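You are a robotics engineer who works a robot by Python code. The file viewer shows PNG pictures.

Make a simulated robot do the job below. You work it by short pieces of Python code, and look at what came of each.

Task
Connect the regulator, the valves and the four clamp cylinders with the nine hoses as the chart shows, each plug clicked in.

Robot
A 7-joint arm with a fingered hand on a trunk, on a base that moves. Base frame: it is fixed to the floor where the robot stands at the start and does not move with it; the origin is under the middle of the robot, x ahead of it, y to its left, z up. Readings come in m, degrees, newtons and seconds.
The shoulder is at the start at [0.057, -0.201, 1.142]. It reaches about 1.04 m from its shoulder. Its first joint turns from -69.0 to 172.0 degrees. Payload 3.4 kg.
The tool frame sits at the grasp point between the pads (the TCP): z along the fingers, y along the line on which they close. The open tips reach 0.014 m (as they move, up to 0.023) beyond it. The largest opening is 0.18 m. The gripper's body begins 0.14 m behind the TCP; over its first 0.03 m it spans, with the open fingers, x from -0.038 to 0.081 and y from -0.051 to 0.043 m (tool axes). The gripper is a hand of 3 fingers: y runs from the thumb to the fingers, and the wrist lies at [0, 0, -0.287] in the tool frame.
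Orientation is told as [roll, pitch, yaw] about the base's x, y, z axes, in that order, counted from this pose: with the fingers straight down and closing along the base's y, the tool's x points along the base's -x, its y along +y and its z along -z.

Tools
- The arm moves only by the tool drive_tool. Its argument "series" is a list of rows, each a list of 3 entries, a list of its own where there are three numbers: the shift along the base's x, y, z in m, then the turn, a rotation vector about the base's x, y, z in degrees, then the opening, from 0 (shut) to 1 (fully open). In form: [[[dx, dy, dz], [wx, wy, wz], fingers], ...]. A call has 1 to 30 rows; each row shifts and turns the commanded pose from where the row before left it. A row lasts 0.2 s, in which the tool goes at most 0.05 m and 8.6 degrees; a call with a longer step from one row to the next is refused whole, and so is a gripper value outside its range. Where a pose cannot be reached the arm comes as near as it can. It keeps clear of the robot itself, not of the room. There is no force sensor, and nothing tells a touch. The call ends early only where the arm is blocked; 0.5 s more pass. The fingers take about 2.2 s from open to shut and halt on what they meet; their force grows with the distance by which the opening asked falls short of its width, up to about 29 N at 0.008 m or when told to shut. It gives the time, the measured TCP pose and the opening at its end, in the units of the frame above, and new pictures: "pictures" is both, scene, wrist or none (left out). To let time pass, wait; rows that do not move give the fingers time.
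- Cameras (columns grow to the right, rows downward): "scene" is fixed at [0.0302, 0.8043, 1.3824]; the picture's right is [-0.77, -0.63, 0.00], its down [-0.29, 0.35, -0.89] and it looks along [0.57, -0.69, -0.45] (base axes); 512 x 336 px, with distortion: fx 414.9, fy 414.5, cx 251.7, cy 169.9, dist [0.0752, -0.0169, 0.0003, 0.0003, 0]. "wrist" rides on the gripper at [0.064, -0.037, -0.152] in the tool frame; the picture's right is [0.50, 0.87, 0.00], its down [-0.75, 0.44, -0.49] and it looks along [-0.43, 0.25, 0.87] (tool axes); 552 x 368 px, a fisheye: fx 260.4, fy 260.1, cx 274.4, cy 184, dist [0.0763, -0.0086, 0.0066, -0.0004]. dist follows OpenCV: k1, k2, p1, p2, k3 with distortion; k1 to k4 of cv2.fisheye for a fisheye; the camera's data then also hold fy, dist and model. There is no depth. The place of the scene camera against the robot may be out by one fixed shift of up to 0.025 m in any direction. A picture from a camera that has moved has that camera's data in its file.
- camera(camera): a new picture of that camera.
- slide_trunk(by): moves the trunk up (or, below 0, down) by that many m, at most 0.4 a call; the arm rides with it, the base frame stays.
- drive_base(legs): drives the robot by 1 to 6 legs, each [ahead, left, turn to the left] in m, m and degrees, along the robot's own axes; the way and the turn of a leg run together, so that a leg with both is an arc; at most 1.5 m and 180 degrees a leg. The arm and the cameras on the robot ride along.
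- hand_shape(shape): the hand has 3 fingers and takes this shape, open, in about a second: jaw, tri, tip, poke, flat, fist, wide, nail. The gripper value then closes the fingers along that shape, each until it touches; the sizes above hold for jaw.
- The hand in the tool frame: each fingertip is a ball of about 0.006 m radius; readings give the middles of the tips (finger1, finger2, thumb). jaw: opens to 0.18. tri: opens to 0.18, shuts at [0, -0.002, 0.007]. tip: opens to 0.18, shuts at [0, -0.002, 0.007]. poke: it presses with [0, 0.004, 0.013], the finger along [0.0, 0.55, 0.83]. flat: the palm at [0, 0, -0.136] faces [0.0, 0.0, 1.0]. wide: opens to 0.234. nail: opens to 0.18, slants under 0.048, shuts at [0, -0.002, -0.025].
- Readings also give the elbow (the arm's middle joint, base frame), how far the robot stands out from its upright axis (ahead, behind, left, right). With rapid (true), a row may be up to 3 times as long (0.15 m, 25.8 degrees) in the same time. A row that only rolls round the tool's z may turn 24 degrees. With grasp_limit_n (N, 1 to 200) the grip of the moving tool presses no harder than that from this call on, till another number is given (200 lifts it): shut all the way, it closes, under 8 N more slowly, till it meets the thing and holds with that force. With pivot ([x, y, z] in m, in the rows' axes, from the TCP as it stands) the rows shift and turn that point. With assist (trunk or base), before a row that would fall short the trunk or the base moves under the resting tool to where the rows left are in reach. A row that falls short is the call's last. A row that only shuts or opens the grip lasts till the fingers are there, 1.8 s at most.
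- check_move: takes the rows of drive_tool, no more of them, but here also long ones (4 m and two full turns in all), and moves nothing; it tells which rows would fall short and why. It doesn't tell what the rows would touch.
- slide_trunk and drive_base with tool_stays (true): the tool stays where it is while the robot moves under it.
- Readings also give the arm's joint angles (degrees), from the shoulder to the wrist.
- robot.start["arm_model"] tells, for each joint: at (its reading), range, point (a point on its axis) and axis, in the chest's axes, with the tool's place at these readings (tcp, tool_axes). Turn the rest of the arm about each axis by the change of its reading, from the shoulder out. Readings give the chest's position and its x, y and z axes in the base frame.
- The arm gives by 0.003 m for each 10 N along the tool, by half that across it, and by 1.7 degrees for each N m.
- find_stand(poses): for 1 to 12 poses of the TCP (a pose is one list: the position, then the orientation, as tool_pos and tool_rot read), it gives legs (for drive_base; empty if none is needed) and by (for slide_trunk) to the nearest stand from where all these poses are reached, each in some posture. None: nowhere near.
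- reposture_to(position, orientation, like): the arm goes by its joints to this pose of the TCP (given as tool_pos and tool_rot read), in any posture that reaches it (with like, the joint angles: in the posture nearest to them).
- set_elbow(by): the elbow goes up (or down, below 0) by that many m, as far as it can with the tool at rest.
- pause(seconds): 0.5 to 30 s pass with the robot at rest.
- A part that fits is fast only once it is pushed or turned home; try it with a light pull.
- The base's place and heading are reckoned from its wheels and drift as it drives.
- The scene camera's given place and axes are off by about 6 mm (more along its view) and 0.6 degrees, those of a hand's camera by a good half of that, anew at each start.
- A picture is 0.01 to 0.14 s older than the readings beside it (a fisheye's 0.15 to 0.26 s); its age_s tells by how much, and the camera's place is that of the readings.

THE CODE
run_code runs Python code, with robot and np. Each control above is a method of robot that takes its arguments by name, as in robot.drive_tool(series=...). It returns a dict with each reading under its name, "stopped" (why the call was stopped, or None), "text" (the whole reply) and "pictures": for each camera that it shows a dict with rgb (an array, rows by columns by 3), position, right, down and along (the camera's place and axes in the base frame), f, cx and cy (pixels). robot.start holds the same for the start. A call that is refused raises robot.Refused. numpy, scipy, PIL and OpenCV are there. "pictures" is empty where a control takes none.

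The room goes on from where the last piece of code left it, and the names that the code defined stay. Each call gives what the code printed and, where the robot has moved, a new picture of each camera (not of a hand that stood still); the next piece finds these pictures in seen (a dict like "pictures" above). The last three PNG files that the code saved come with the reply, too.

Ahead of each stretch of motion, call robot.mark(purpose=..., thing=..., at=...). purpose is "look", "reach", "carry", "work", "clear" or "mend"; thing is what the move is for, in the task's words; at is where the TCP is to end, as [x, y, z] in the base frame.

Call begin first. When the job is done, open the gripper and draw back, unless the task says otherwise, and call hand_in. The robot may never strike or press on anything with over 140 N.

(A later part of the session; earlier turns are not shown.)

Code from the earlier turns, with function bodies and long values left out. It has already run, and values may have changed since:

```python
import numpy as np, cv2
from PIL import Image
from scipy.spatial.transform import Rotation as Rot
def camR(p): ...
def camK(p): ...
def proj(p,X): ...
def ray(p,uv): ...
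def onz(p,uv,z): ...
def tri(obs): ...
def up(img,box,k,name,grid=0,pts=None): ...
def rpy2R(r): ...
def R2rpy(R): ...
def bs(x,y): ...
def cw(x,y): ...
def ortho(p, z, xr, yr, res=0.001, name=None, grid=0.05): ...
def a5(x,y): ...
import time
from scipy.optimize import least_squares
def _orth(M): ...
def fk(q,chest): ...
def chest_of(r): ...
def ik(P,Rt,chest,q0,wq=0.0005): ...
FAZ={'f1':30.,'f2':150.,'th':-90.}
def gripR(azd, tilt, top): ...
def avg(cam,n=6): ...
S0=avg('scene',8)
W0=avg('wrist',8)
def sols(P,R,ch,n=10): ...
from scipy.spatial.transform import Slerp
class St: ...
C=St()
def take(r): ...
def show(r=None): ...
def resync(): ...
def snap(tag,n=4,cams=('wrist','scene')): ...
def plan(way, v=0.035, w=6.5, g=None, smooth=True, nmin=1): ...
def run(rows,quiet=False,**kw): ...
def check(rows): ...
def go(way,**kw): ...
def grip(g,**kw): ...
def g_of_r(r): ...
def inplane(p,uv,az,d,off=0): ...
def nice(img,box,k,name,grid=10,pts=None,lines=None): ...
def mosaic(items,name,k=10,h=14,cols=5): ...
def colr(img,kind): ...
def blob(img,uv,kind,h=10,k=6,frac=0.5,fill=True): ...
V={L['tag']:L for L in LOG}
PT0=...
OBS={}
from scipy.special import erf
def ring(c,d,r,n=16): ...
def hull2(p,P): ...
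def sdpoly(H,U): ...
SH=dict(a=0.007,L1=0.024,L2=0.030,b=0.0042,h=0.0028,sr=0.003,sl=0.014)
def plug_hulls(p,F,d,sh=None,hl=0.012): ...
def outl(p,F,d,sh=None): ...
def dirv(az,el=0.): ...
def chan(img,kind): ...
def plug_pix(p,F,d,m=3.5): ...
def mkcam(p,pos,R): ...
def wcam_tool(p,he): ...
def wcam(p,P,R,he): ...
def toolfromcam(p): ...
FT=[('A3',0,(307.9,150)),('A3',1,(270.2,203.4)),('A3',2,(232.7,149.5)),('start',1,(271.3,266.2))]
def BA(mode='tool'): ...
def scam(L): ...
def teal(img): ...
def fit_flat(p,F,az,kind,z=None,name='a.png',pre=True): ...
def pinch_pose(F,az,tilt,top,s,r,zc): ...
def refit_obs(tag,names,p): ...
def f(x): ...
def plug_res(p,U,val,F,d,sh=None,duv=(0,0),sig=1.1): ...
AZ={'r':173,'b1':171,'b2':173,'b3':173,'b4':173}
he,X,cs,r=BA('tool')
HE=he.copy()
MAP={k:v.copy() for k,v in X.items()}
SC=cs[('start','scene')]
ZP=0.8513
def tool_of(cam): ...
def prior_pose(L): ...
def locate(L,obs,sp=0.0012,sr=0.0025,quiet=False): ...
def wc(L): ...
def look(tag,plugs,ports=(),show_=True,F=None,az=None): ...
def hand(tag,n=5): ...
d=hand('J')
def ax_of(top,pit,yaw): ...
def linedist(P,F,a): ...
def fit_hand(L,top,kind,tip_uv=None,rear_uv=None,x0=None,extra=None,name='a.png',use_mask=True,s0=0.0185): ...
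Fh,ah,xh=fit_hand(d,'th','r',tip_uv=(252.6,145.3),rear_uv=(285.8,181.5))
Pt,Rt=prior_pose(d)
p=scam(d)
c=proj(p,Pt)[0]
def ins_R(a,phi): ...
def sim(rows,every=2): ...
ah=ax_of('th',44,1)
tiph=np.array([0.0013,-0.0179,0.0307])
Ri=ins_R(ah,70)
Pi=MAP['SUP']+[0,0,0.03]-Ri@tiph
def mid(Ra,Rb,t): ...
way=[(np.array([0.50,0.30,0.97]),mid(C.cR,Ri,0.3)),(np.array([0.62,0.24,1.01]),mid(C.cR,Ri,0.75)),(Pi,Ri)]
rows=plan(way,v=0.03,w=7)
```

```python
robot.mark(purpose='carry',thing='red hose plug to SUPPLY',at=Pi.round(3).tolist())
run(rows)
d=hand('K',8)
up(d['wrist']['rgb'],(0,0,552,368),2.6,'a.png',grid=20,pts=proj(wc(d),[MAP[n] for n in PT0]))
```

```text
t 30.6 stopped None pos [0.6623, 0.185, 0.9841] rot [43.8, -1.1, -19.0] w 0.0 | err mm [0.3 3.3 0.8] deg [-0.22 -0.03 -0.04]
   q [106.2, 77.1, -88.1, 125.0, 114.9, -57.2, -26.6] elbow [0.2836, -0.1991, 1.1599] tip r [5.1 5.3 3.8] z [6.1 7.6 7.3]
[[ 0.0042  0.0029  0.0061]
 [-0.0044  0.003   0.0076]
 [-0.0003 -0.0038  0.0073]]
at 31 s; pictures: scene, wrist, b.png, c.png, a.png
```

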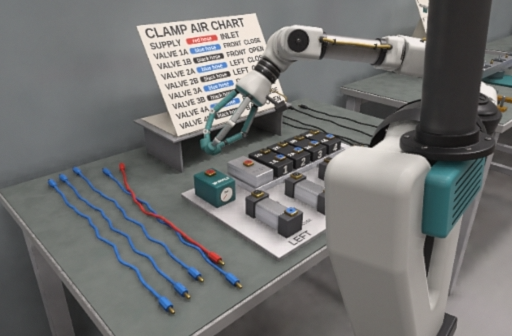

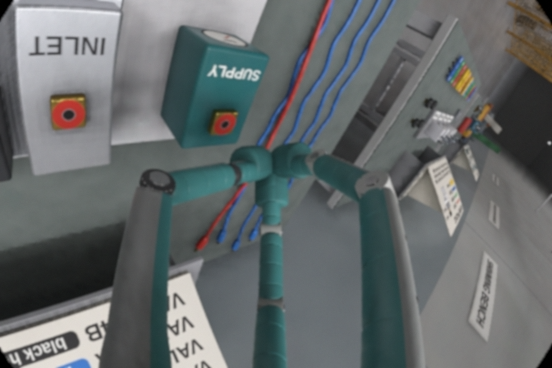

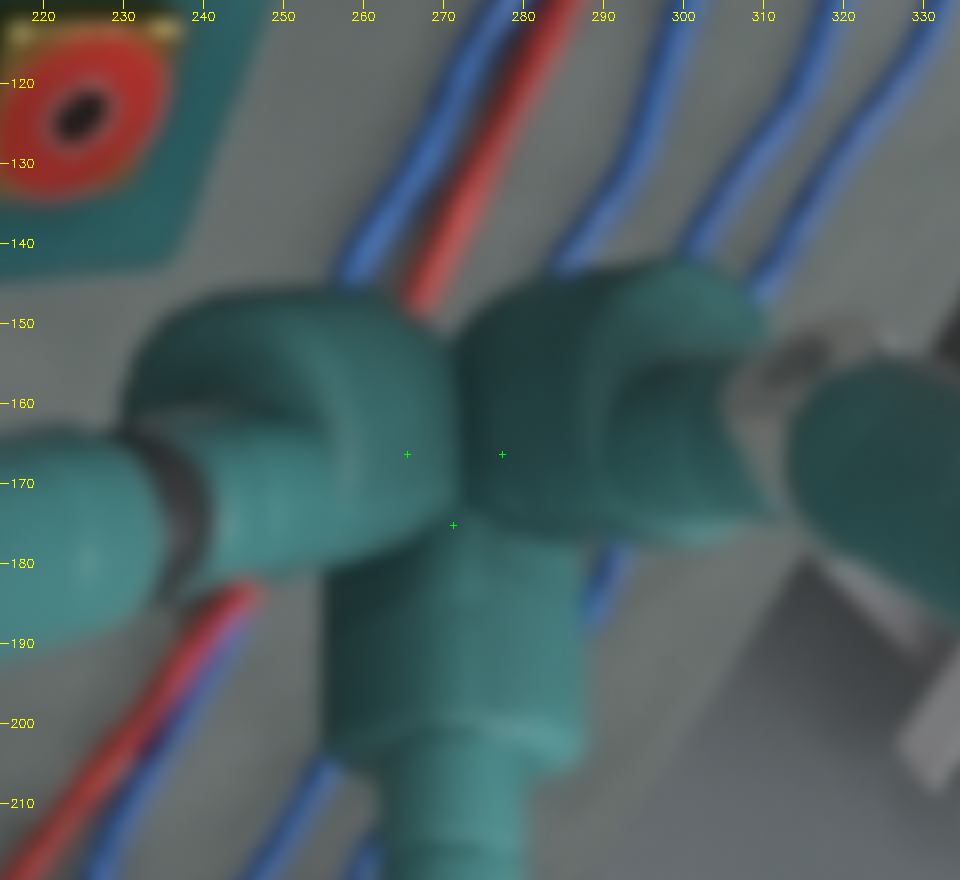

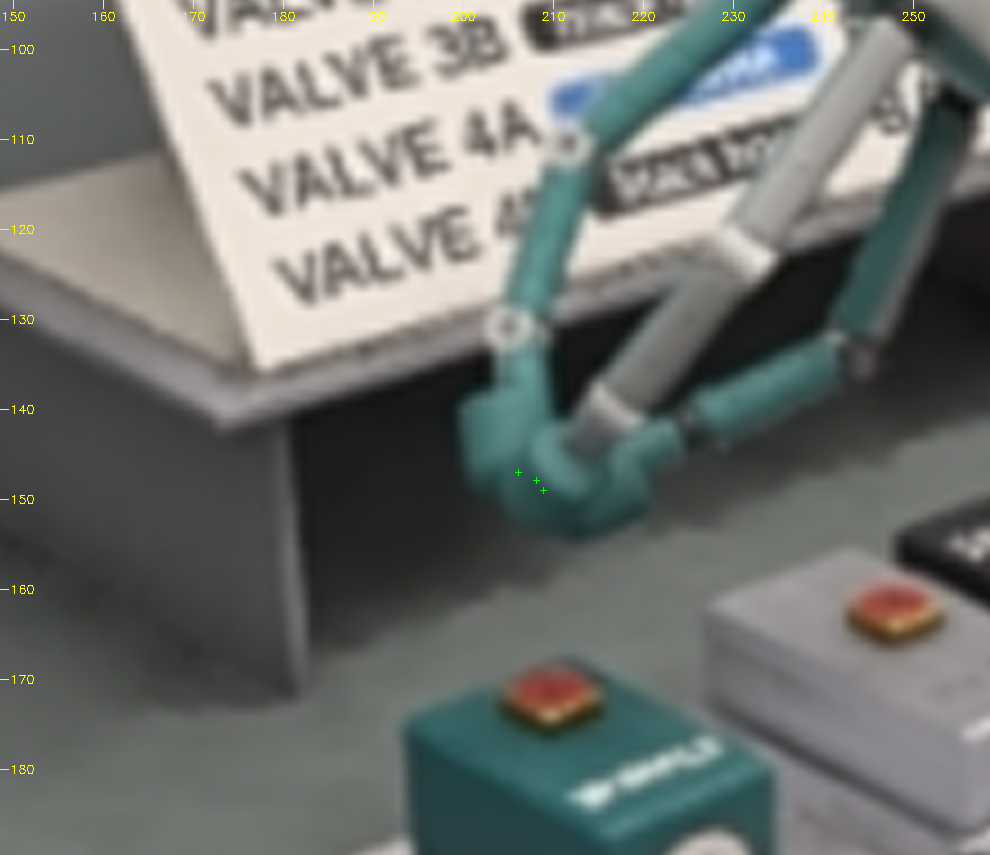

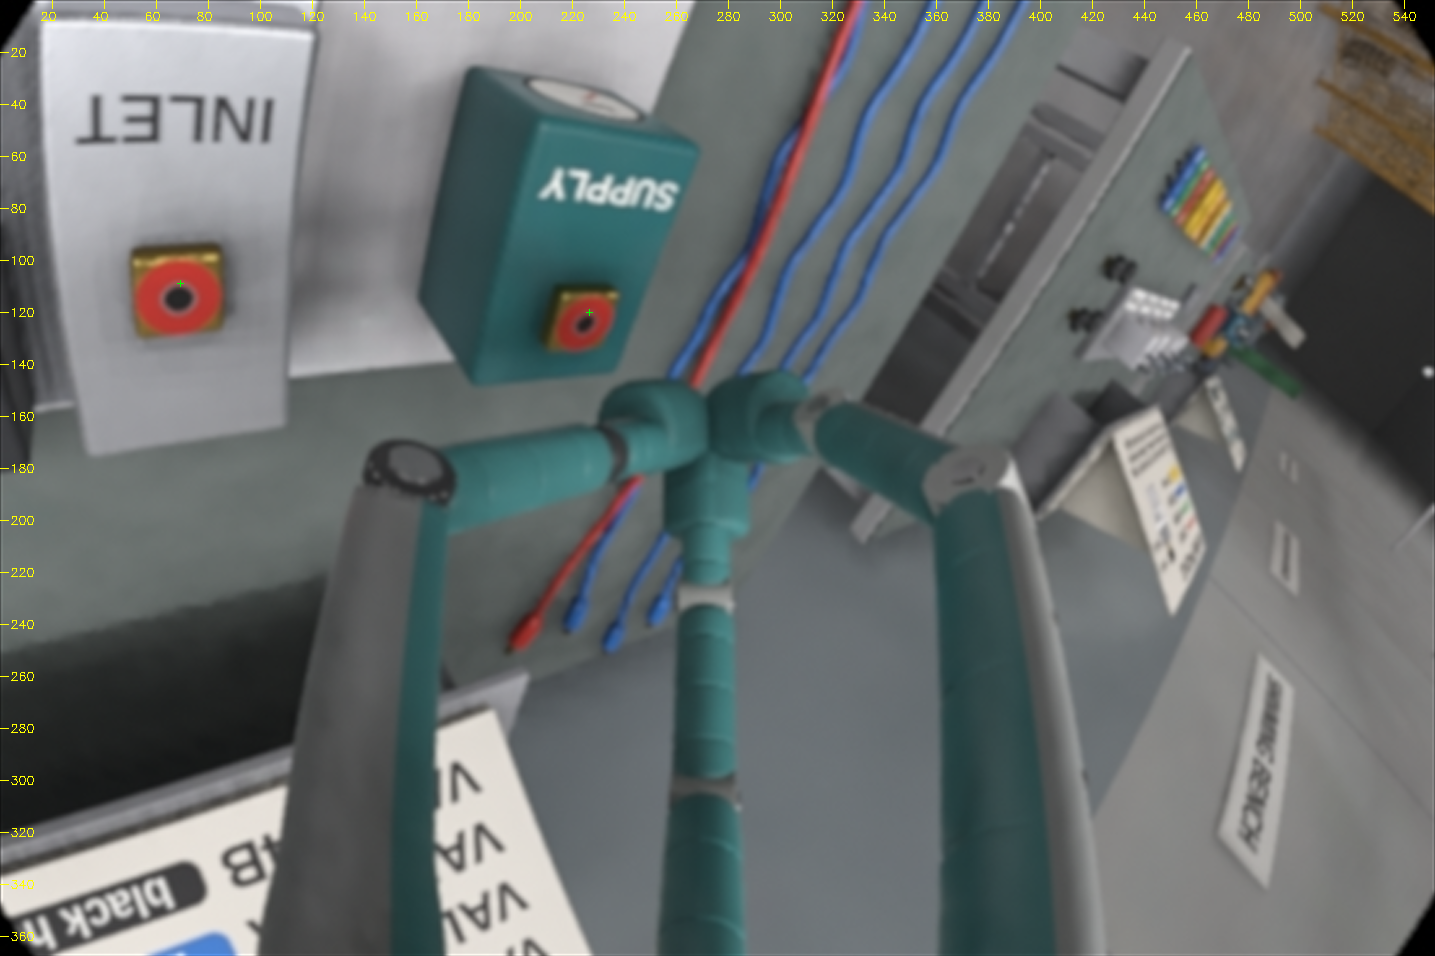

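```python
p=wc(d)
for n,h in (('SUP',22),('INL',30)):
    uv=blob(p['rgb'],proj(p,MAP[n])[0]+[-1,5],'r',h=h)[0];OBS[('K','wrist',n)]=uv;print(n,uv,proj(p,MAP[n]))
nice(p['rgb'],(35,80,105,145),10,'a.png',10,[OBS[('K','wrist','INL')]])
up(d['scene']['rgb'],(90,145,270,300),7,'b.png',grid=10)
up(d['wrist']['rgb'],(170,180,290,275),9,'c.png',grid=10)
```

```text
SUP [224.28150207 123.51985446] [[226.13132124 119.84179188]]
INL [ 67.98474347 113.84289896] [[ 68.81493129 108.48138374]]
at 31 s; pictures: a.png, b.png, c.png
```

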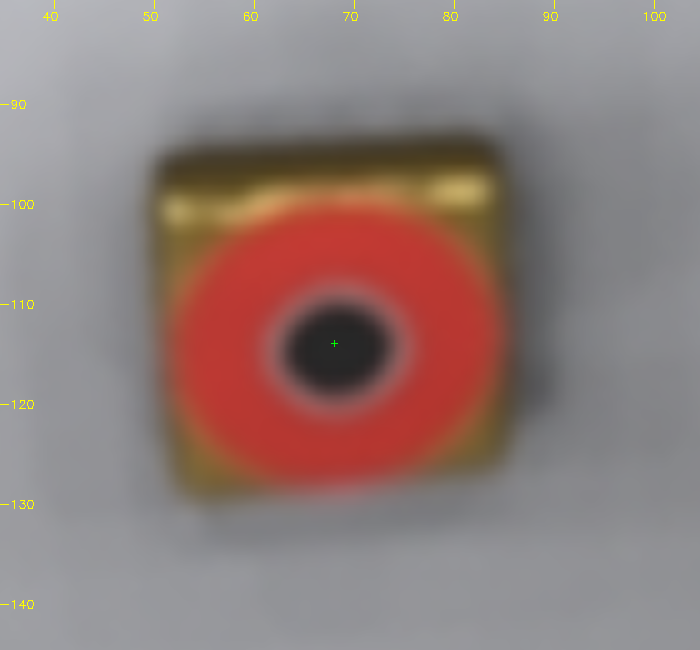

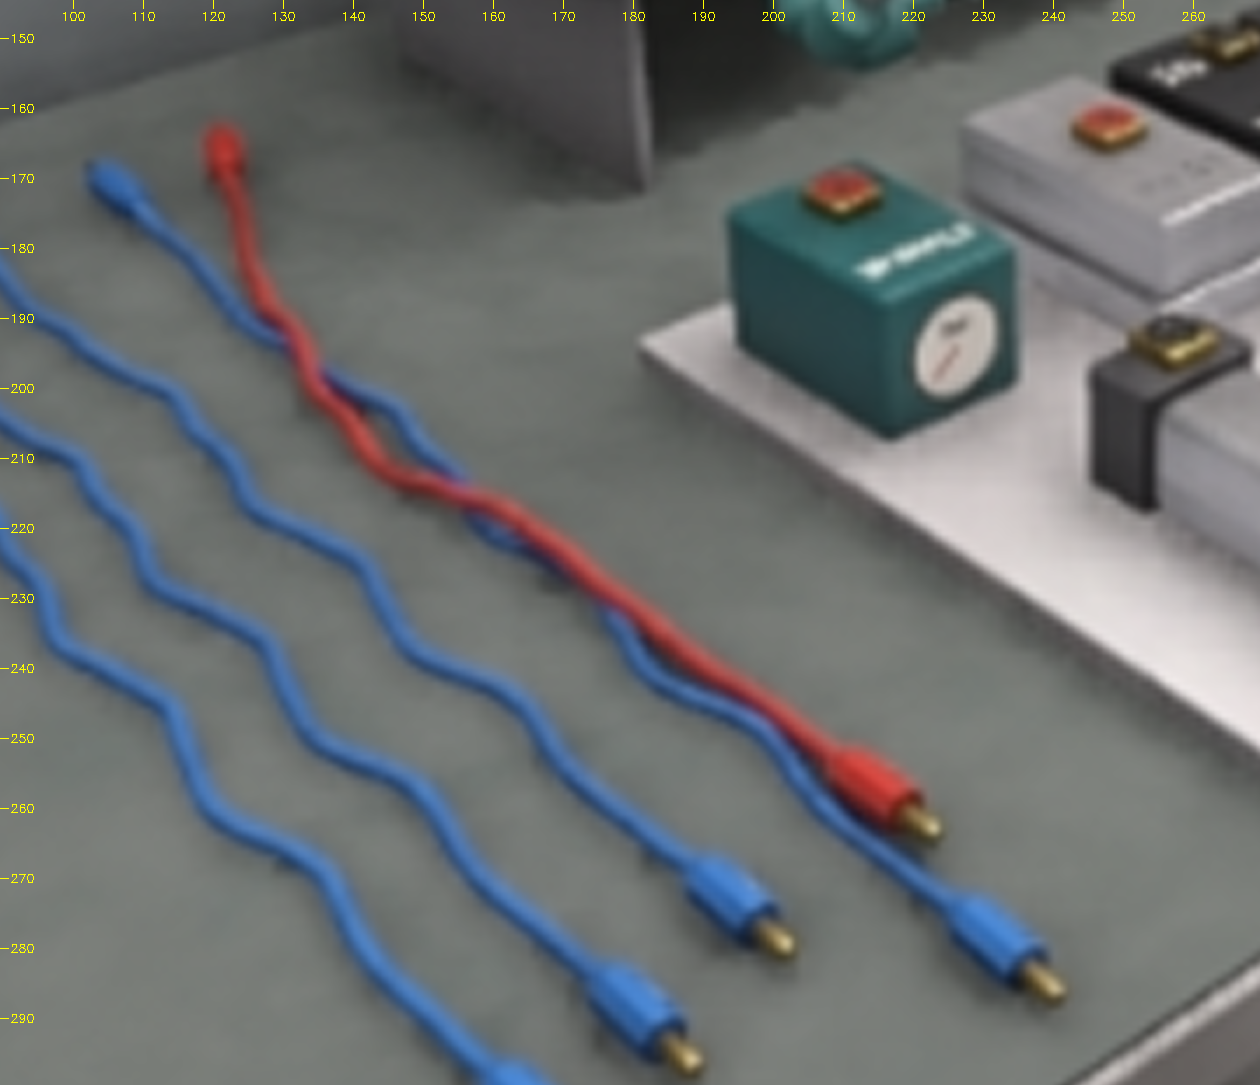

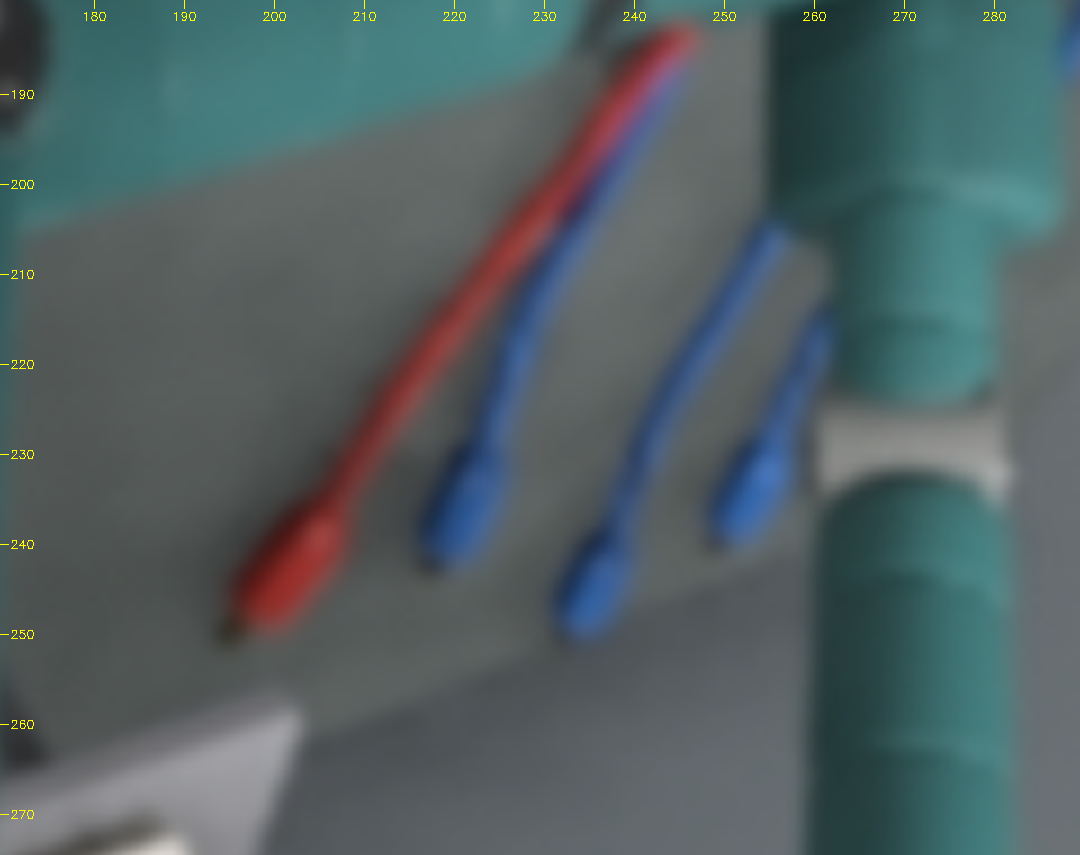

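```python
p=wc(V['K']);c=onz(p,OBS[('K','wrist','INL')],MAP['INL'][2])[0];print(c,MAP['INL'])
a=ortho(p,c[2],(c[0]-0.016,c[0]+0.016),(c[1]-0.016,c[1]+0.016),0.00005,None,grid=0.004)
p=wc(V['B']);c=np.array([0.5285,0.178,0.9087])
b=ortho(p,c[2],(c[0]-0.016,c[0]+0.016),(c[1]-0.016,c[1]+0.016),0.00005,None,grid=0.004)
Image.fromarray(np.hstack([a[:640,:640],b[:640,:640]])).save('a.png')
p=mkcam(W0,cs[('start','wrist')]['position'],camR(cs[('start','wrist')]))
ortho(p,0.9087,(0.33,0.72),(-0.26,0.26),0.0004,'b.png',grid=0.02)
ortho(SC,0.9135,(0.33,0.72),(-0.26,0.26),0.0004,'c.png',grid=0.02)
```

```text
[0.64279124 0.07738896 0.91127087] [0.63934022 0.07849241 0.91127087]
at 31 s; pictures: a.png, b.png, c.png
```

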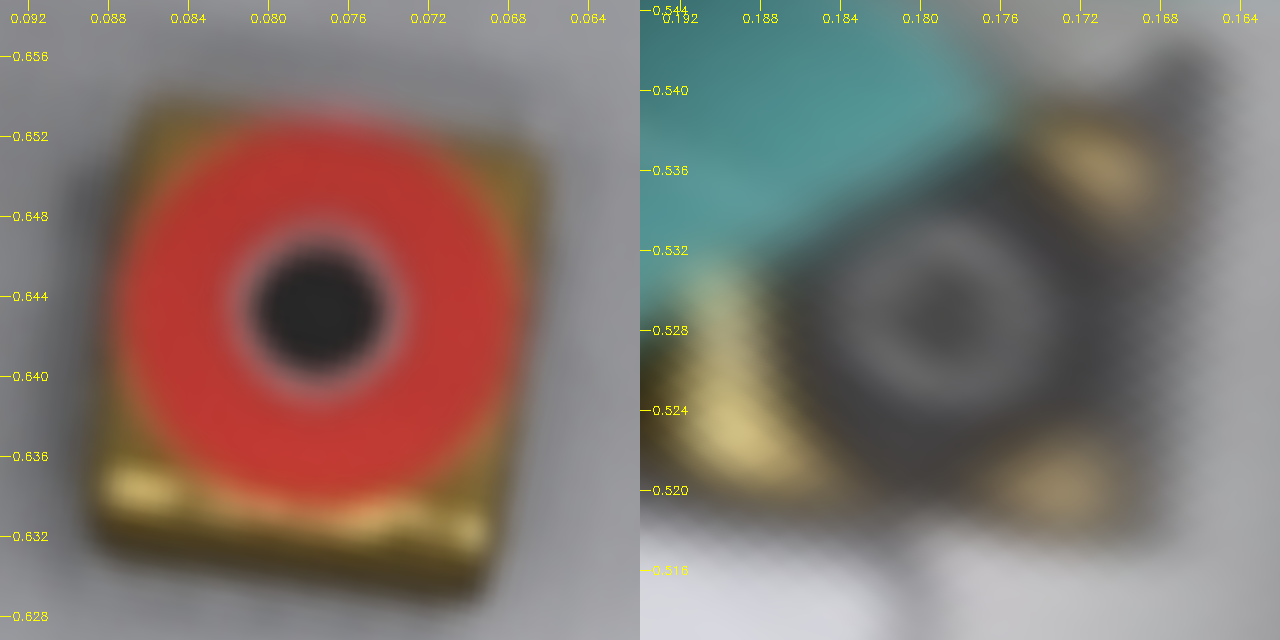

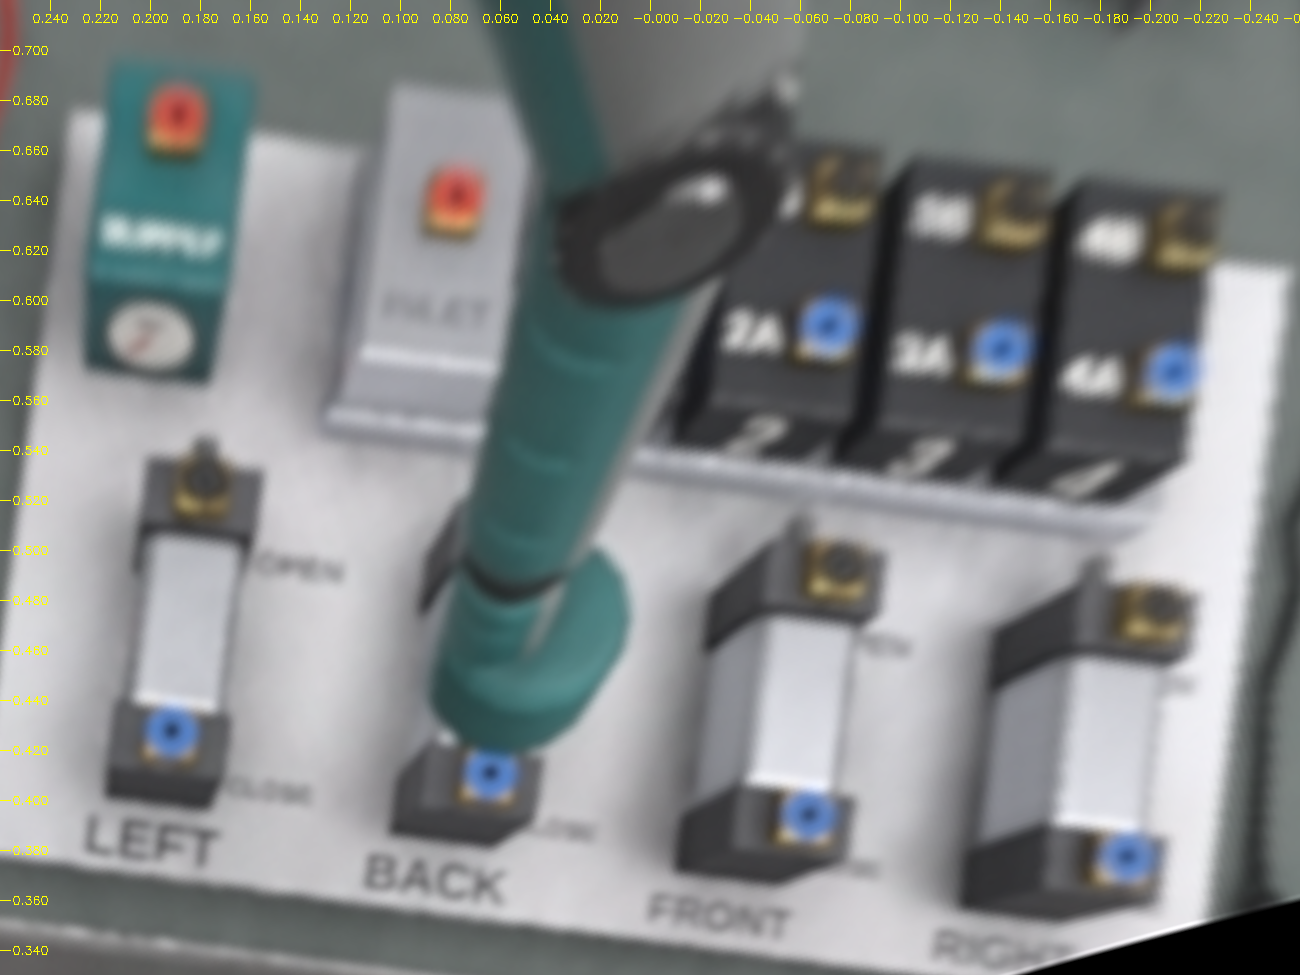

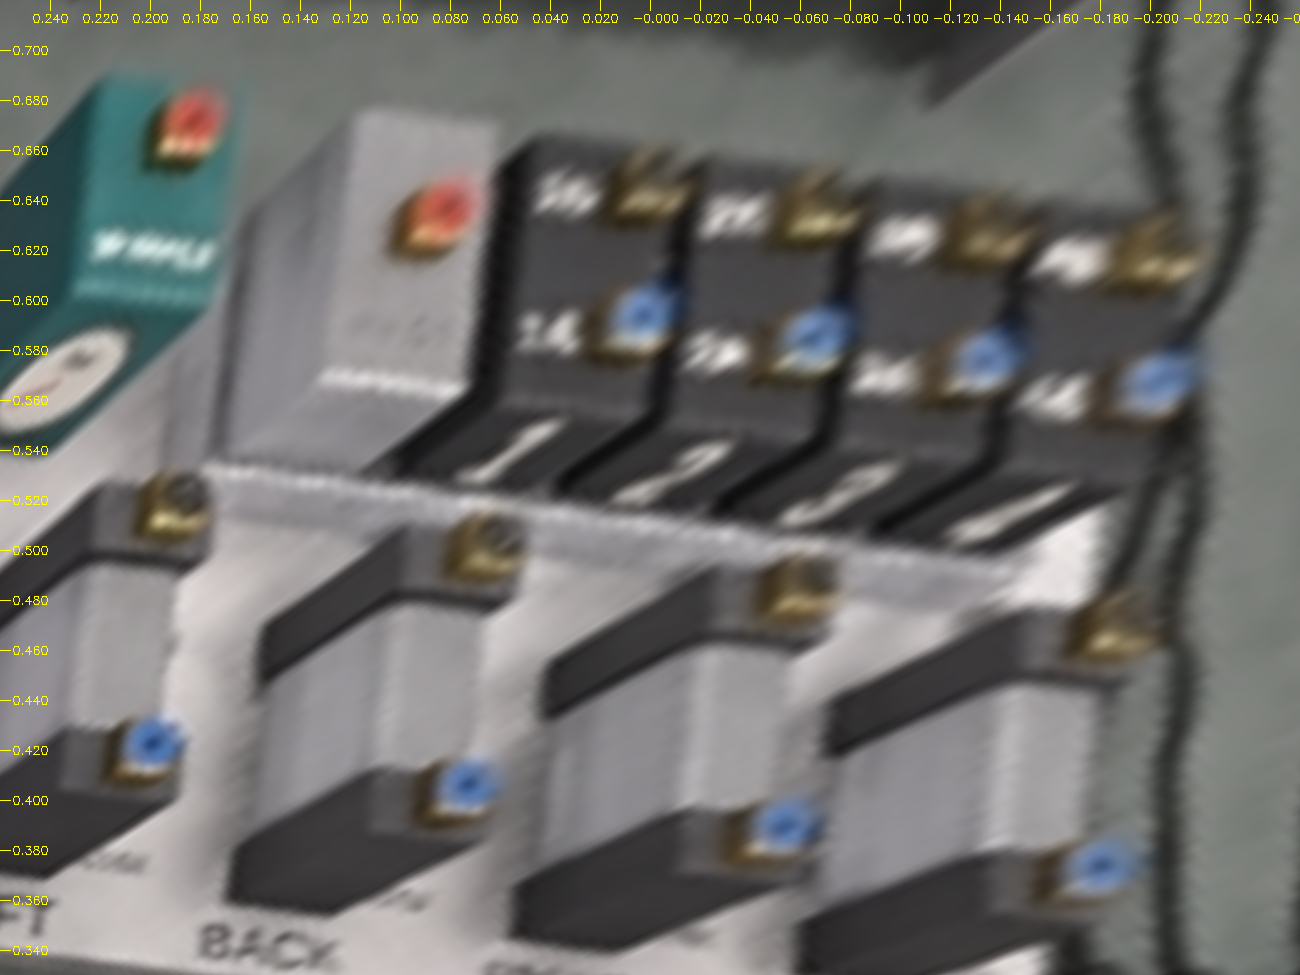

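```python
lib6=r'''
BYAW=np.radians(-7.55)
def fit_port(p,Xp,sig=1.35,rad=0.0115,coarse=True,mask=None,ret=False):
    Xp=np.array(Xp,float);z=Xp[2];img=p['rgb'].astype(float);H,W=img.shape[:2]
    bad=cv2.dilate(teal(p['rgb']).astype(np.uint8),np.ones((3,3)))>0 if mask is None else mask
    ca,sa=np.cos(BYAW),np.sin(BYAW)
    def setup(c,rad):
        uv=proj(p,ring(np.r_[c,z],np.array([0,0,1.]),rad));lo=np.maximum(np.floor(uv.min(0)).astype(int),1);hi=np.minimum(np.ceil(uv.max(0)).astype(int)+1,[W-1,H-1])
        U=np.mgrid[lo[0]:hi[0],lo[1]:hi[1]].reshape(2,-1).T
        X=onz(p,U,z)[:,:2];k=(np.linalg.norm(X-c,axis=1)<rad)&~bad[U[:,1],U[:,0]];U=U[k];X=X[k]
        return X,onz(p,U+[1,0],z)[:,:2]-X,onz(p,U+[0,1],z)[:,:2]-X,img[U[:,1],U[:,0]]
    def res(c,S):
        X,Ju,Jv,val=S;D=X-c;rho=np.linalg.norm(D,axis=1)+1e-9;n=D/rho[:,None];g=np.hypot((n*Ju).sum(1),(n*Jv).sum(1))*sig*1.414
        m=lambda R:0.5*(erf((R-rho)/g)+erf((R+rho)/g))
        a=D@[ca,sa];b=D@[-sa,ca];ga=np.hypot(Ju@[ca,sa],Jv@[ca,sa])*sig*1.414;gb=np.hypot(Ju@[-sa,ca],Jv@[-sa,ca])*sig*1.414
        sq=0.25*(1+erf((0.0102-abs(a))/ga))*(1+erf((0.0102-abs(b))/gb))
        A=np.c_[m(0.0034),m(0.0046),m(0.01),sq,np.ones(len(rho))];w=np.where(rho<0.0085,1,0.35)[:,None]
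        co=np.linalg.solve((A*w).T@(A*w)+1e-3*np.eye(5),(A*w).T@(val*w))
        return ((A@co-val)*w).ravel()/8
    c=Xp[:2].copy()
    if coarse:
        best=[]
        for dx in np.arange(-4,4.1,2):
            for dy in np.arange(-4,4.1,2):
                c1=c+[dx*1e-3,dy*1e-3];S=setup(c1,rad)
                if len(S[0])<15: continue
                best.append((np.mean(res(c1,S)**2)/(np.mean(np.var(S[3],0))+20),c1))
        c=min(best,key=lambda a:a[0])[1]
    for it in range(3):
        S=setup(c,rad);r=least_squares(res,c,args=(S,),x_scale=0.001,loss='soft_l1',bounds=(c-0.003,c+0.003));c=r.x
    uv=proj(p,np.r_[c,z])[0]
    return (uv,np.r_[c,z],np.std(r.fun)*8) if ret else uv
def port_lines(p,X):
    return [(proj(p,np.vstack([R_,R_[:1]])),(0,255,0)) for R_ in (ring(np.array(X,float),np.array([0,0,1.]),r_,24) for r_ in (0.0034,0.01))]
'''
open('lib6.py','w').write(lib6); exec(lib6)
bx=np.array([np.cos(BYAW),np.sin(BYAW),0])
for n in 'LBFR': MAP[n+'O']=MAP[n+'C']+bx*0.1012
for n in '1234': MAP[n+'B']=MAP[n+'A']+bx*0.056
CS=dict(cs)
def camof(tag,cam):
    if (tag,cam) in CS: return CS[(tag,cam)]
    return wc(V[tag])
items=[]
for tag,cam,names in [('start','scene',['SUP','INL','LC','BC','FC','RC','1A','2A','3A','4A','LO','BO']),('start','wrist',['SUP','INL','LC','BC','FC','RC','2A','3A','LO','FO','RO','3B']),('stand1','wrist',['SUP']),('A3','wrist',['SUP','LO']),('B','wrist',['LC','BC','LO']),('C2','wrist',['LC']),('D','wrist',['LC']),('K','wrist',['SUP','INL'])]:
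    p=camof(tag,cam)
    for n in names:
        X0=MAP[n].copy()
        if (tag,cam,n) in OBS: X0=onz(p,OBS[(tag,cam,n)],X0[2])[0]
        uv,Xn,e=fit_port(p,X0,sig=0.9 if cam=='scene' else 1.35,coarse=(tag,cam,n) not in OBS,ret=True,mask=np.zeros((400,600),bool) if n=='SUP' else None)
        print(tag,cam,n,(uv-proj(p,X0)[0]).round(2),round(e,1),end=' | ');items.append((tag+cam[0]+n,p['rgb'],uv))
        if n not in('SUP','INL') or cam!='scene' or True: OBS[(tag,cam,n)]=uv
mosaic(items,'a.png',k=8,h=12,cols=8)
```

```text
start scene SUP [-0.17 -0.05] 7.1 | start scene INL [-0.15  0.  ] 5.4 | start scene LC [0.01 0.1 ] 6.5 | start scene BC [-0.08  0.07] 5.1 | start scene FC [0.19 0.36] 5.5 | start scene RC [-0.19  0.08] 3.2 | start scene 1A [0.01 0.5 ] 8.4 | start scene 2A [0.1  0.66] 7.1 | start scene 3A [0.04 0.48] 5.4 | start scene 4A [0.22 0.12] 7.1 | start scene LO [-0.08  0.42] 7.3 | start scene BO [-0.13  0.56] 7.1 | start wrist SUP [-0.17  0.07] 4.9 | start wrist INL [0.04 0.05] 5.2 | start wrist LC [0.02 0.02] 7.2 | start wrist BC [0.23 0.02] 7.2 | start wrist FC [0.14 0.02] 8.0 | start wrist RC [0.13 0.05] 5.4 | start wrist 2A [ 0.36 -0.29] 7.2 | start wrist 3A [ 0.33 -0.29] 7.5 | start wrist LO [ 0.03 -0.01] 3.8 | start wrist FO [ 0.33 -0.14] 6.1 | start wrist RO [ 0.5  -0.31] 7.6 | start wrist 3B [-0.13  0.32] 4.4 | stand1 wrist SUP [-0.09 -0.07] 6.7 | A3 wrist SUP [-0.21  0.08] 4.7 | A3 wrist LO [0.12 0.4 ] 5.0 | B wrist LC [ 0.07 -0.07] 4.2 | B wrist BC [ 0.07 -0.1 ] 5.9 | B wrist LO [0.17 0.38] 5.2 | C2 wrist LC [0.01 0.08] 6.1 | D wrist LC [ 0.02 -0.03] 6.0 | K wrist SUP [0.22 0.57] 4.8 | K wrist INL [0.31 0.63] 4.6 |
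at 31 s; pictures: a.png
```

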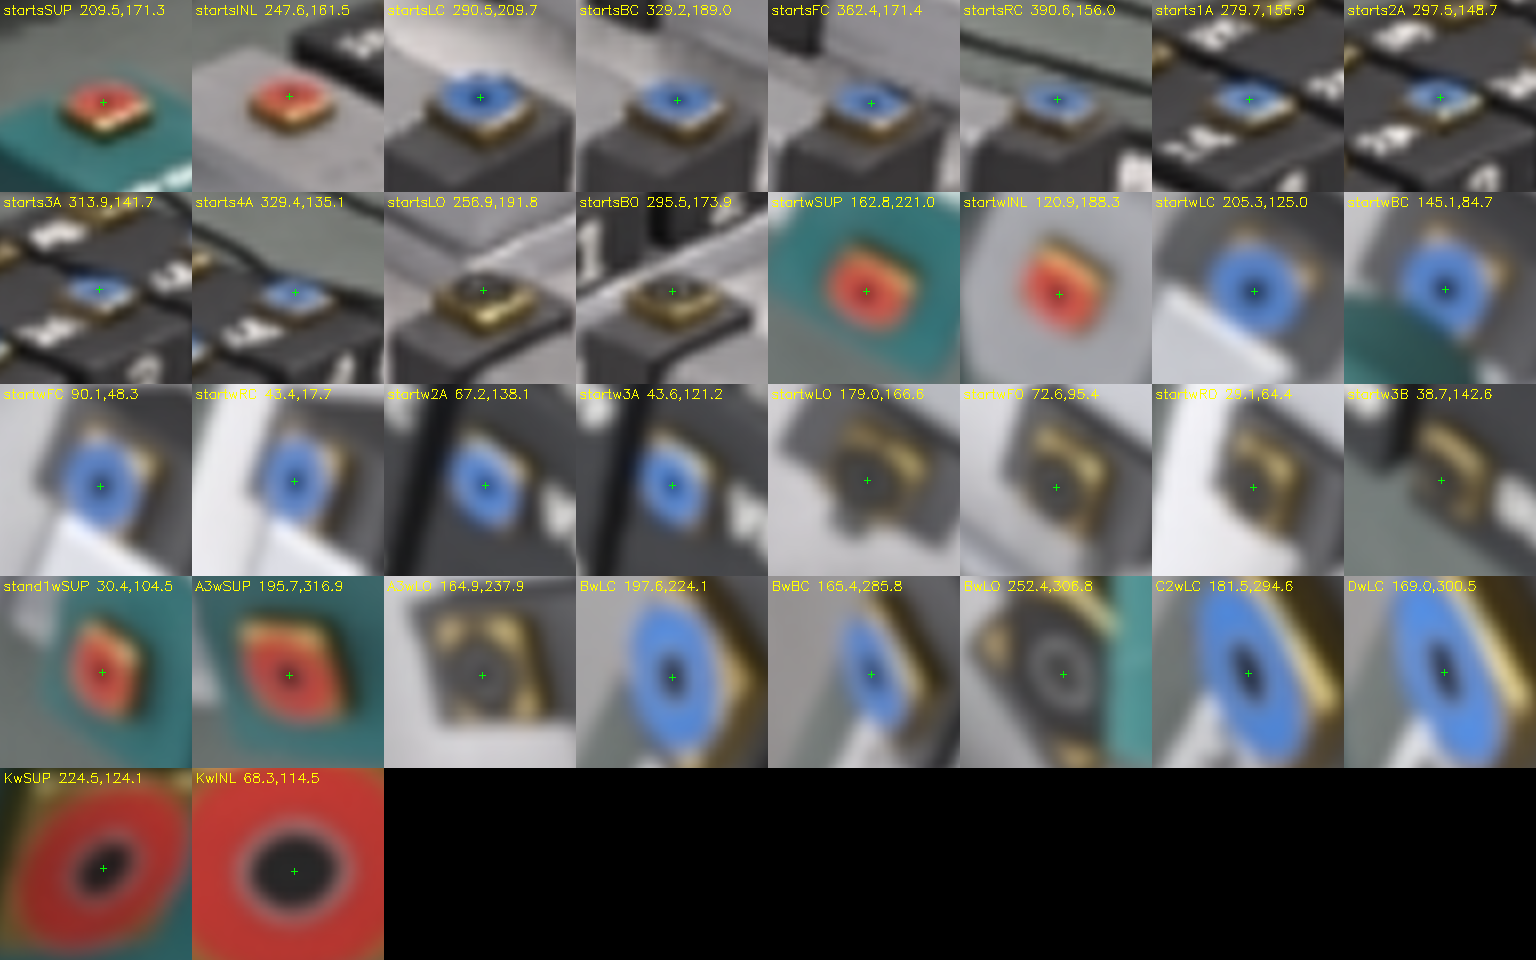

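```python
def plug_obs(p,C0,az,kind,sig=1.5,m0=6):
    dd=dirv(az);F=np.array(C0)+dd*0.014;du=np.zeros(2);ch_=chan(p['rgb'],kind);bad=cv2.dilate(teal(p['rgb']).astype(np.uint8),np.ones((7,7)))>0
    H,W=bad.shape
    for it in range(3):
        U=plug_pix(p,F,dd,m=m0 if it==0 else 3.5)+np.round(du).astype(int);U=U[(U[:,1]>=0)&(U[:,0]>=0)&(U[:,1]<H)&(U[:,0]<W)];U=U[~bad[U[:,1],U[:,0]]];val=ch_[U[:,1],U[:,0]]
        r=least_squares(lambda x:plug_res(p,U,val,F,dd,None,x,sig=2.5 if it==0 else sig),du);du=r.x
    return proj(p,C0)[0]+du,du
items=[]
for n,uvs,uvk in [('fb1',(105.5,170.5),(220.5,236.5)),('fb2',(76.5,169.5),(235.5,245.5)),('fb3',(62.5,176.5),(253,234.5)),('fb4',(51.5,182),None)]:
    X0=onz(SC,uvs,ZP)[0];MAP['c'+n]=X0;AZ[n]=-10
    for tag,cam in [('start','scene'),('start','wrist'),('K','wrist')]:
        if tag=='K' and uvk is None: continue
        p=camof(tag,cam);X1=onz(p,uvk,ZP)[0] if tag=='K' else X0
        uv,du=plug_obs(p,X1,AZ[n],'b',sig=1.0 if cam=='scene' else 1.5,m0=4);OBS[(tag,cam,'c'+n)]=uv;items.append((tag+n,p['rgb'],uv));print(n,tag,cam,du.round(1),onz(p,uv,ZP).round(4))
for n in ['r','b1','b2','b3','b4']:
    OBS.pop(('start','scene','c'+n),None)
    uv=blob(S0['rgb'],proj(SC,MAP['c'+n]+dirv(AZ[n])*0.022)[0]+[.5,.5],'y',h=6)[0];OBS[('start','scene','s'+n)]=uv;items.append(('s'+n,S0['rgb'],uv))
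    for tag in ('start','stand1','A3'):
        if (tag,'wrist','c'+n) in OBS:
            p=camof(tag,'wrist');OBS[(tag,'wrist','c'+n)]=plug_obs(p,MAP['c'+n],AZ[n],n[0],m0=4)[0]
mosaic(items,'a.png',k=8,h=12,cols=8)
lib7=r'''
def BA(tags=None,verbose=True,sp=0.001):
    obs={k:v for k,v in OBS.items() if (tags is None or k[0] in tags)}
    names=sorted({k[2] for k in obs if k[2][0]!='s'}|set(PORTS));tg=sorted({k[0] for k in obs if k[1]=='wrist'});stands=sorted({V[t]['stand'] for t in tg}-{1})
    ns=len(stands);i0=12+3*ns;i1=i0+6*len(tg);ni={n:i for i,n in enumerate(names)}
    pri={t:prior_pose(V[t],raw=True) for t in tg};grp={}
    for k,v in obs.items(): grp.setdefault(k[:2],[]).append((k[2],v))
    def tool(x,t):
        j=i0+6*tg.index(t);P,R=pri[t];P=P+x[j:j+3];R=Rot.from_rotvec(x[j+3:j+6]).as_matrix()@R
        s=V[t]['stand']
        if s!=1:
            so=x[12+3*stands.index(s):][:3];Rz=Rot.from_rotvec([0,0,so[2]]).as_matrix();P=Rz@P+[so[0],so[1],0];R=Rz@R
        return P,R
    def cam(x,k):
        if k[1]=='scene': return mkcam(S0,S0['position']+x[6:9],camR(S0)@Rot.from_rotvec(x[9:12]).as_matrix().T)
        return wcam(V[k[0]]['wrist'],*tool(x,k[0]),x[:6])
    def pt(X,n): return X[ni['c'+n[1:]]]+dirv(AZ[n[1:]])*0.0215 if n[0]=='s' else X[ni[n]]
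    def f(x):
        X=x[i1:].reshape(-1,3);r=[]
        for k,l in grp.items():
            uv=proj(cam(x,k),[pt(X,n) for n,_ in l]);sg=np.array([0.25 if n in PORTS else 0.5 for n,_ in l])[:,None]
            r.append(((uv-np.array([v for _,v in l]))/sg).ravel())
        wt=wcam_tool(W0,x[:6]);r.append(((proj(wt,[a for a,b in FT2])-np.array([b for a,b in FT2]))/0.8).ravel())
        r.append(np.r_[x[:3]/0.003,x[3:6]/0.006,x[6:9]/0.015,x[9:12]/0.01,x[12:i0]/np.tile([0.02,0.02,0.02],ns),x[i0:i1]/np.tile([sp,sp,sp,0.002,0.002,0.002],len(tg))])
        G=lambda l:np.array([X[ni[n]] for n in l])
        for g in ([a+b for a in 'LBFR' for b in 'CO'],[a+b for a in '1234' for b in 'AB'],[n for n in names if n[0]=='c' and n[:3]!='cor'],['cor','cor2']):
            z=G(g)[:,2];r.append((z-z.mean())/0.0002)
        e=G(['LC'])[0]-G(['RC'])[0];e=e/np.linalg.norm(e);ex=np.array([e[1],-e[0],0])
        for A,B in (([a+'C' for a in 'LBFR'],[a+'O' for a in 'LBFR']),([a+'A' for a in '1234'],[a+'B' for a in '1234'])):
            QA,QB=G(A),G(B);r.append((np.diff(QA[:,:2],2,axis=0)/0.0002).ravel());D=QB-QA;r.append(((D-D.mean(0))[:,:2]/0.0002).ravel());r.append([D.mean(0)@e/0.0003,(QA[0]-QA[3])@ex/0.0003])
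        r.append((X-X0).ravel()/0.02)
        return np.concatenate(r)
    X0=np.array([MAP[n] for n in names]);x0=np.r_[HE,np.zeros(i1-6),X0.ravel()]
    r=least_squares(f,x0,x_scale=0.001,loss='soft_l1',f_scale=2,max_nfev=25);x=r.x;X=x[i1:].reshape(-1,3)
    sd=np.sqrt(np.diag(np.linalg.inv(r.jac.T@r.jac)))
    out=dict(he=x[:6],SC=cam(x,('start','scene')),MAP={n:X[ni[n]] for n in names},tool={t:tool(x,t) for t in tg},so={s:x[12+3*i:15+3*i] for i,s in enumerate(stands)})
    if verbose:
        print('cost',round(r.cost,1),'he',(x[:3]*1000).round(1),np.degrees(x[3:6]).round(2),'sd',(sd[:3]*1000).round(1),np.degrees(sd[3:6]).round(2),'sc',(x[6:9]*1000).round(1),np.degrees(x[9:12]).round(2),out['so'])
        for t in tg: j=i0+6*tg.index(t);print(t,(x[j:j+3]*1000).round(1),np.degrees(x[j+3:j+6]).round(2),end=' | ')
        print();print({n:X[ni[n]].round(4).tolist() for n in names})
        for k,l in grp.items():
            for n,v in l:
                e=proj(cam(x,k),pt(X,n))[0]-v
                if np.abs(e).max()>0.7: print(k,n,e.round(1))
    return out
SO={1:np.zeros(3)}
def prior_pose(L,raw=False):
    P2,R2=toolfromcam(L['wrist']);P,R=0.6*P2+0.4*L['p'],_orth(R2+L['R'])
    if raw: return P,R
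    so=SO[L['stand']];Rz=Rot.from_rotvec([0,0,so[2]]).as_matrix();return Rz@P+[so[0],so[1],0],Rz@R
def accept(o):
    global HE,SC
    HE=o['he'].copy();SC=o['SC'];MAP.update(o['MAP']);SO.update(o['so'])
    for t,(P,R) in o['tool'].items(): V[t]['P']=P;V[t]['Rt']=R
'''
open('lib7.py','w').write(lib7); exec(lib7)
PORTS=['SUP','INL']+[a+b for a in 'LBFR' for b in 'CO']+[a+b for a in '1234' for b in 'AB']
FT2=[(V[t]['tips'][i],uv) for t,i,uv in FT]
for k in [k for k in OBS if k[0] in('E','F','F2','G','H')]: OBS.pop(k)
t0=time.time();o=BA();print(time.time()-t0)
```

```text
fb1 start scene [1.7 1.6] [[0.9682 0.2794 0.8513]]
fb1 start wrist [ 1.  -1.8] [[0.9691 0.277  0.8513]]
fb1 K wrist [ 1.4 -1.6] [[0.9755 0.2755 0.8513]]
fb2 start scene [0.8 1.3] [[1.0364 0.326  0.8513]]
fb2 start wrist [ 1.1 -1.3] [[1.035  0.3242 0.8513]]
fb2 K wrist [ 0.5 -1.3] [[1.0437 0.3224 0.8513]]
fb3 start scene [1.2 1.6] [[1.0239 0.3709 0.8513]]
fb3 start wrist [ 1.1 -1.4] [[1.0243 0.3684 0.8513]]
fb3 K wrist [ 0.6 -1.3] [[1.0293 0.3671 0.8513]]
fb4 start scene [1.3 1.6] [[1.0166 0.4035 0.8513]]
fb4 start wrist [ 0.9 -1.3] [[1.0179 0.4013 0.8513]]
cost 40.1 he [ 4.4  0.2 -1.9] [-0.    0.4   0.11] sd [0.5 0.5 0.8] [0.09 0.1  0.13] sc [ 0.7  2.7 -6.7] [ 0.09  0.24 -0.06] {0: array([ 0.00054331,  0.00666314, -0.00220741])}
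A3 [ 0.2 -0.3 -0.5] [ 0.03 -0.   -0.04] | B [-0.  -1.5 -1.3] [-0.02 -0.01  0.01] | C2 [0.8 0.2 0.4] [0.03 0.01 0.02] | D [ 0.7 -0.4  1.9] [-0.05 -0.   -0.04] | K [-1.9  0.8 -0.6] [0.02 0.05 0.02] | stand1 [-0.3  1.3  0.5] [-0.01 -0.03  0.06] | start [0. 0. 0.] [-0.02 -0.03 -0.  ] | 
{'1A': [0.5973, -0.0011, 0.9118], '1B': [0.6554, -0.0091, 0.9118], '2A': [0.588, -0.0703, 0.9118], '2B': [0.6461, -0.0782, 0.9118], '3A': [0.5786, -0.1395, 0.9118], '3B': [0.6367, -0.1474, 0.9118], '4A': [0.5692, -0.2087, 0.9118], '4B': [0.6273, -0.2166, 0.9118], 'BC': [0.412, 0.0639, 0.9084], 'BO': [0.5123, 0.0503, 0.9083], 'FC': [0.3947, -0.064, 0.9084], 'FO': [0.4949, -0.0776, 0.9084], 'INL': [0.6406, 0.0781, 0.9119], 'LC': [0.4294, 0.1918, 0.9084], 'LO': [0.5297, 0.1781, 0.9084], 'RC': [0.3773, -0.1919, 0.9084], 'RO': [0.4775, -0.2055, 0.9083], 'SUP': [0.6655, 0.1894, 0.9193], 'cb1': [0.4313, 0.3754, 0.8514], 'cb2': [0.4961, 0.4081, 0.8514], 'cb3': [0.4842, 0.4516, 0.8514], 'cb4': [0.4793, 0.4909, 0.8514], 'cfb1': [0.9722, 0.2756, 0.8514], 'cfb2': [1.0398, 0.3224, 0.8514], 'cfb3': [1.0273, 0.3674, 0.8514], 'cfb4': [1.0208, 0.4, 0.8514], 'cor': [0.3966, 0.2758, 0.8531], 'cor2': [0.7303, 0.2306, 0.8531], 'cr': [0.4304, 0.3135, 0.8514]}
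('start', 'scene') sr [2.3 1.7]
('start', 'scene') sb4 [-0.  -0.7]
5.563030242919922
at 31 s; pictures: a.png
```

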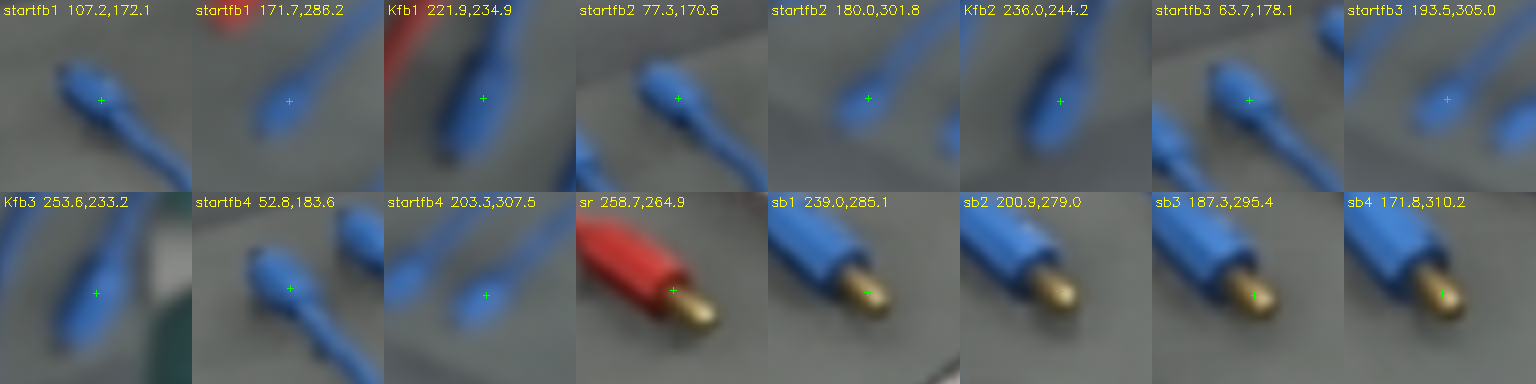

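```python
def plug_res(p,U,val,F,d,sh=None,duv=(0,0),sig=1.1):
    body,hose,stem=plug_hulls(p,F,d,sh,hl=0.035);Uf=U-np.array(duv,float)
    m=0.5+0.5*erf(np.maximum(sdpoly(body,Uf),sdpoly(hose,Uf))/sig/1.414)
    A=np.c_[m,np.ones(len(m))];c=np.linalg.lstsq(A,val,rcond=None)[0]
    return (A@c-val)/max(np.percentile(val,90)-np.percentile(val,10),5)
OBS.pop(('start','scene','sr'));accept(o);CS={('start','scene'):SC};items=[]
for k in [k for k in OBS if k[2][:3]=='cfb']:
    p=camof(*k[:2]);X1=onz(p,OBS[k],ZP)[0];uv,du=plug_obs(p,X1,-10,'b',sig=1.0 if k[1]=='scene' else 1.5,m0=4);OBS[k]=uv;items.append((k[0]+k[2],p['rgb'],uv));print(k,du.round(1),end=' ')
mosaic(items,'a.png',k=8,h=12,cols=6)
o=BA();accept(o);ZP=MAP['cb1'][2];ZT=ZP-0.006
F,az=fit_flat(wc(V['K']),onz(wc(V['K']),(199,246),ZP)[0],-28,'r',name='b.png',pre=False)
F_,az_=fit_flat(scam(V['K']),F,az,'r',name='c.png',pre=False)
```

```text
('start', 'scene', 'cfb1') [-0.3 -0.2] ('start', 'wrist', 'cfb1') [-0.1  0.1] ('K', 'wrist', 'cfb1') [-0. -0.] ('start', 'scene', 'cfb2') [-0.3 -0.2] ('start', 'wrist', 'cfb2') [-0.2  0.1] ('K', 'wrist', 'cfb2') [ 0.  -0.1] ('start', 'scene', 'cfb3') [-0.3 -0.3] ('start', 'wrist', 'cfb3') [-0.  0.] ('K', 'wrist', 'cfb3') [ 0.  -0.1] ('start', 'scene', 'cfb4') [-0.3 -0.3] ('start', 'wrist', 'cfb4') [-0.1  0. ] cost 28.2 he [ 4.3  0.3 -1.9] [0.02 0.4  0.11] sd [0.5 0.5 0.8] [0.09 0.1  0.13] sc [ 2.4  2.8 -6.7] [ 0.06  0.33 -0.09] {0: array([ 0.00078434,  0.00664515, -0.00186248])}
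A3 [ 0.3 -0.3 -0.5] [ 0.04  0.   -0.02] | B [ 0.  -1.6 -1.3] [-0.03 -0.01  0.  ] | C2 [0.8 0.1 0.4] [0.03 0.01 0.01] | D [ 0.7 -0.5  2. ] [-0.06 -0.   -0.05] | K [-1.9  0.8 -0.6] [0.02 0.04 0.  ] | stand1 [-0.3  1.4  0.5] [-0.01 -0.02  0.07] | start [ 0.   0.  -0.1] [-0.02 -0.01 -0.  ] | 
{'1A': [0.5974, -0.001, 0.9118], '1B': [0.6556, -0.0089, 0.9118], '2A': [0.5881, -0.0702, 0.9117], '2B': [0.6463, -0.0781, 0.9118], '3A': [0.5787, -0.1394, 0.9118], '3B': [0.6369, -0.1474, 0.9118], '4A': [0.5693, -0.2087, 0.9118], '4B': [0.6275, -0.2166, 0.9118], 'BC': [0.4122, 0.064, 0.9085], 'BO': [0.5123, 0.0505, 0.9085], 'FC': [0.3948, -0.0639, 0.9085], 'FO': [0.495, -0.0774, 0.9085], 'INL': [0.6406, 0.0782, 0.9117], 'LC': [0.4295, 0.1919, 0.9085], 'LO': [0.5297, 0.1783, 0.9085], 'RC': [0.3775, -0.1918, 0.9085], 'RO': [0.4777, -0.2053, 0.9085], 'SUP': [0.6655, 0.1895, 0.9192], 'cb1': [0.4312, 0.3753, 0.8511], 'cb2': [0.496, 0.408, 0.8511], 'cb3': [0.4841, 0.4516, 0.8511], 'cb4': [0.4794, 0.4908, 0.8511], 'cfb1': [0.9727, 0.2757, 0.8511], 'cfb2': [1.0399, 0.3224, 0.8511], 'cfb3': [1.0274, 0.3675, 0.8511], 'cfb4': [1.0211, 0.3999, 0.8511], 'cor': [0.3966, 0.2758, 0.8532], 'cor2': [0.73, 0.2307, 0.8532], 'cr': [0.43, 0.3133, 0.8511]}
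('start', 'scene') cor [-0.4  0.7]
plug F [0.9822 0.2273 0.8511] az -26.0 rms 0.083
plug F [0.9794 0.2257 0.8511] az -29.9 rms 0.053
at 31 s; pictures: a.png, b.png, c.png
```

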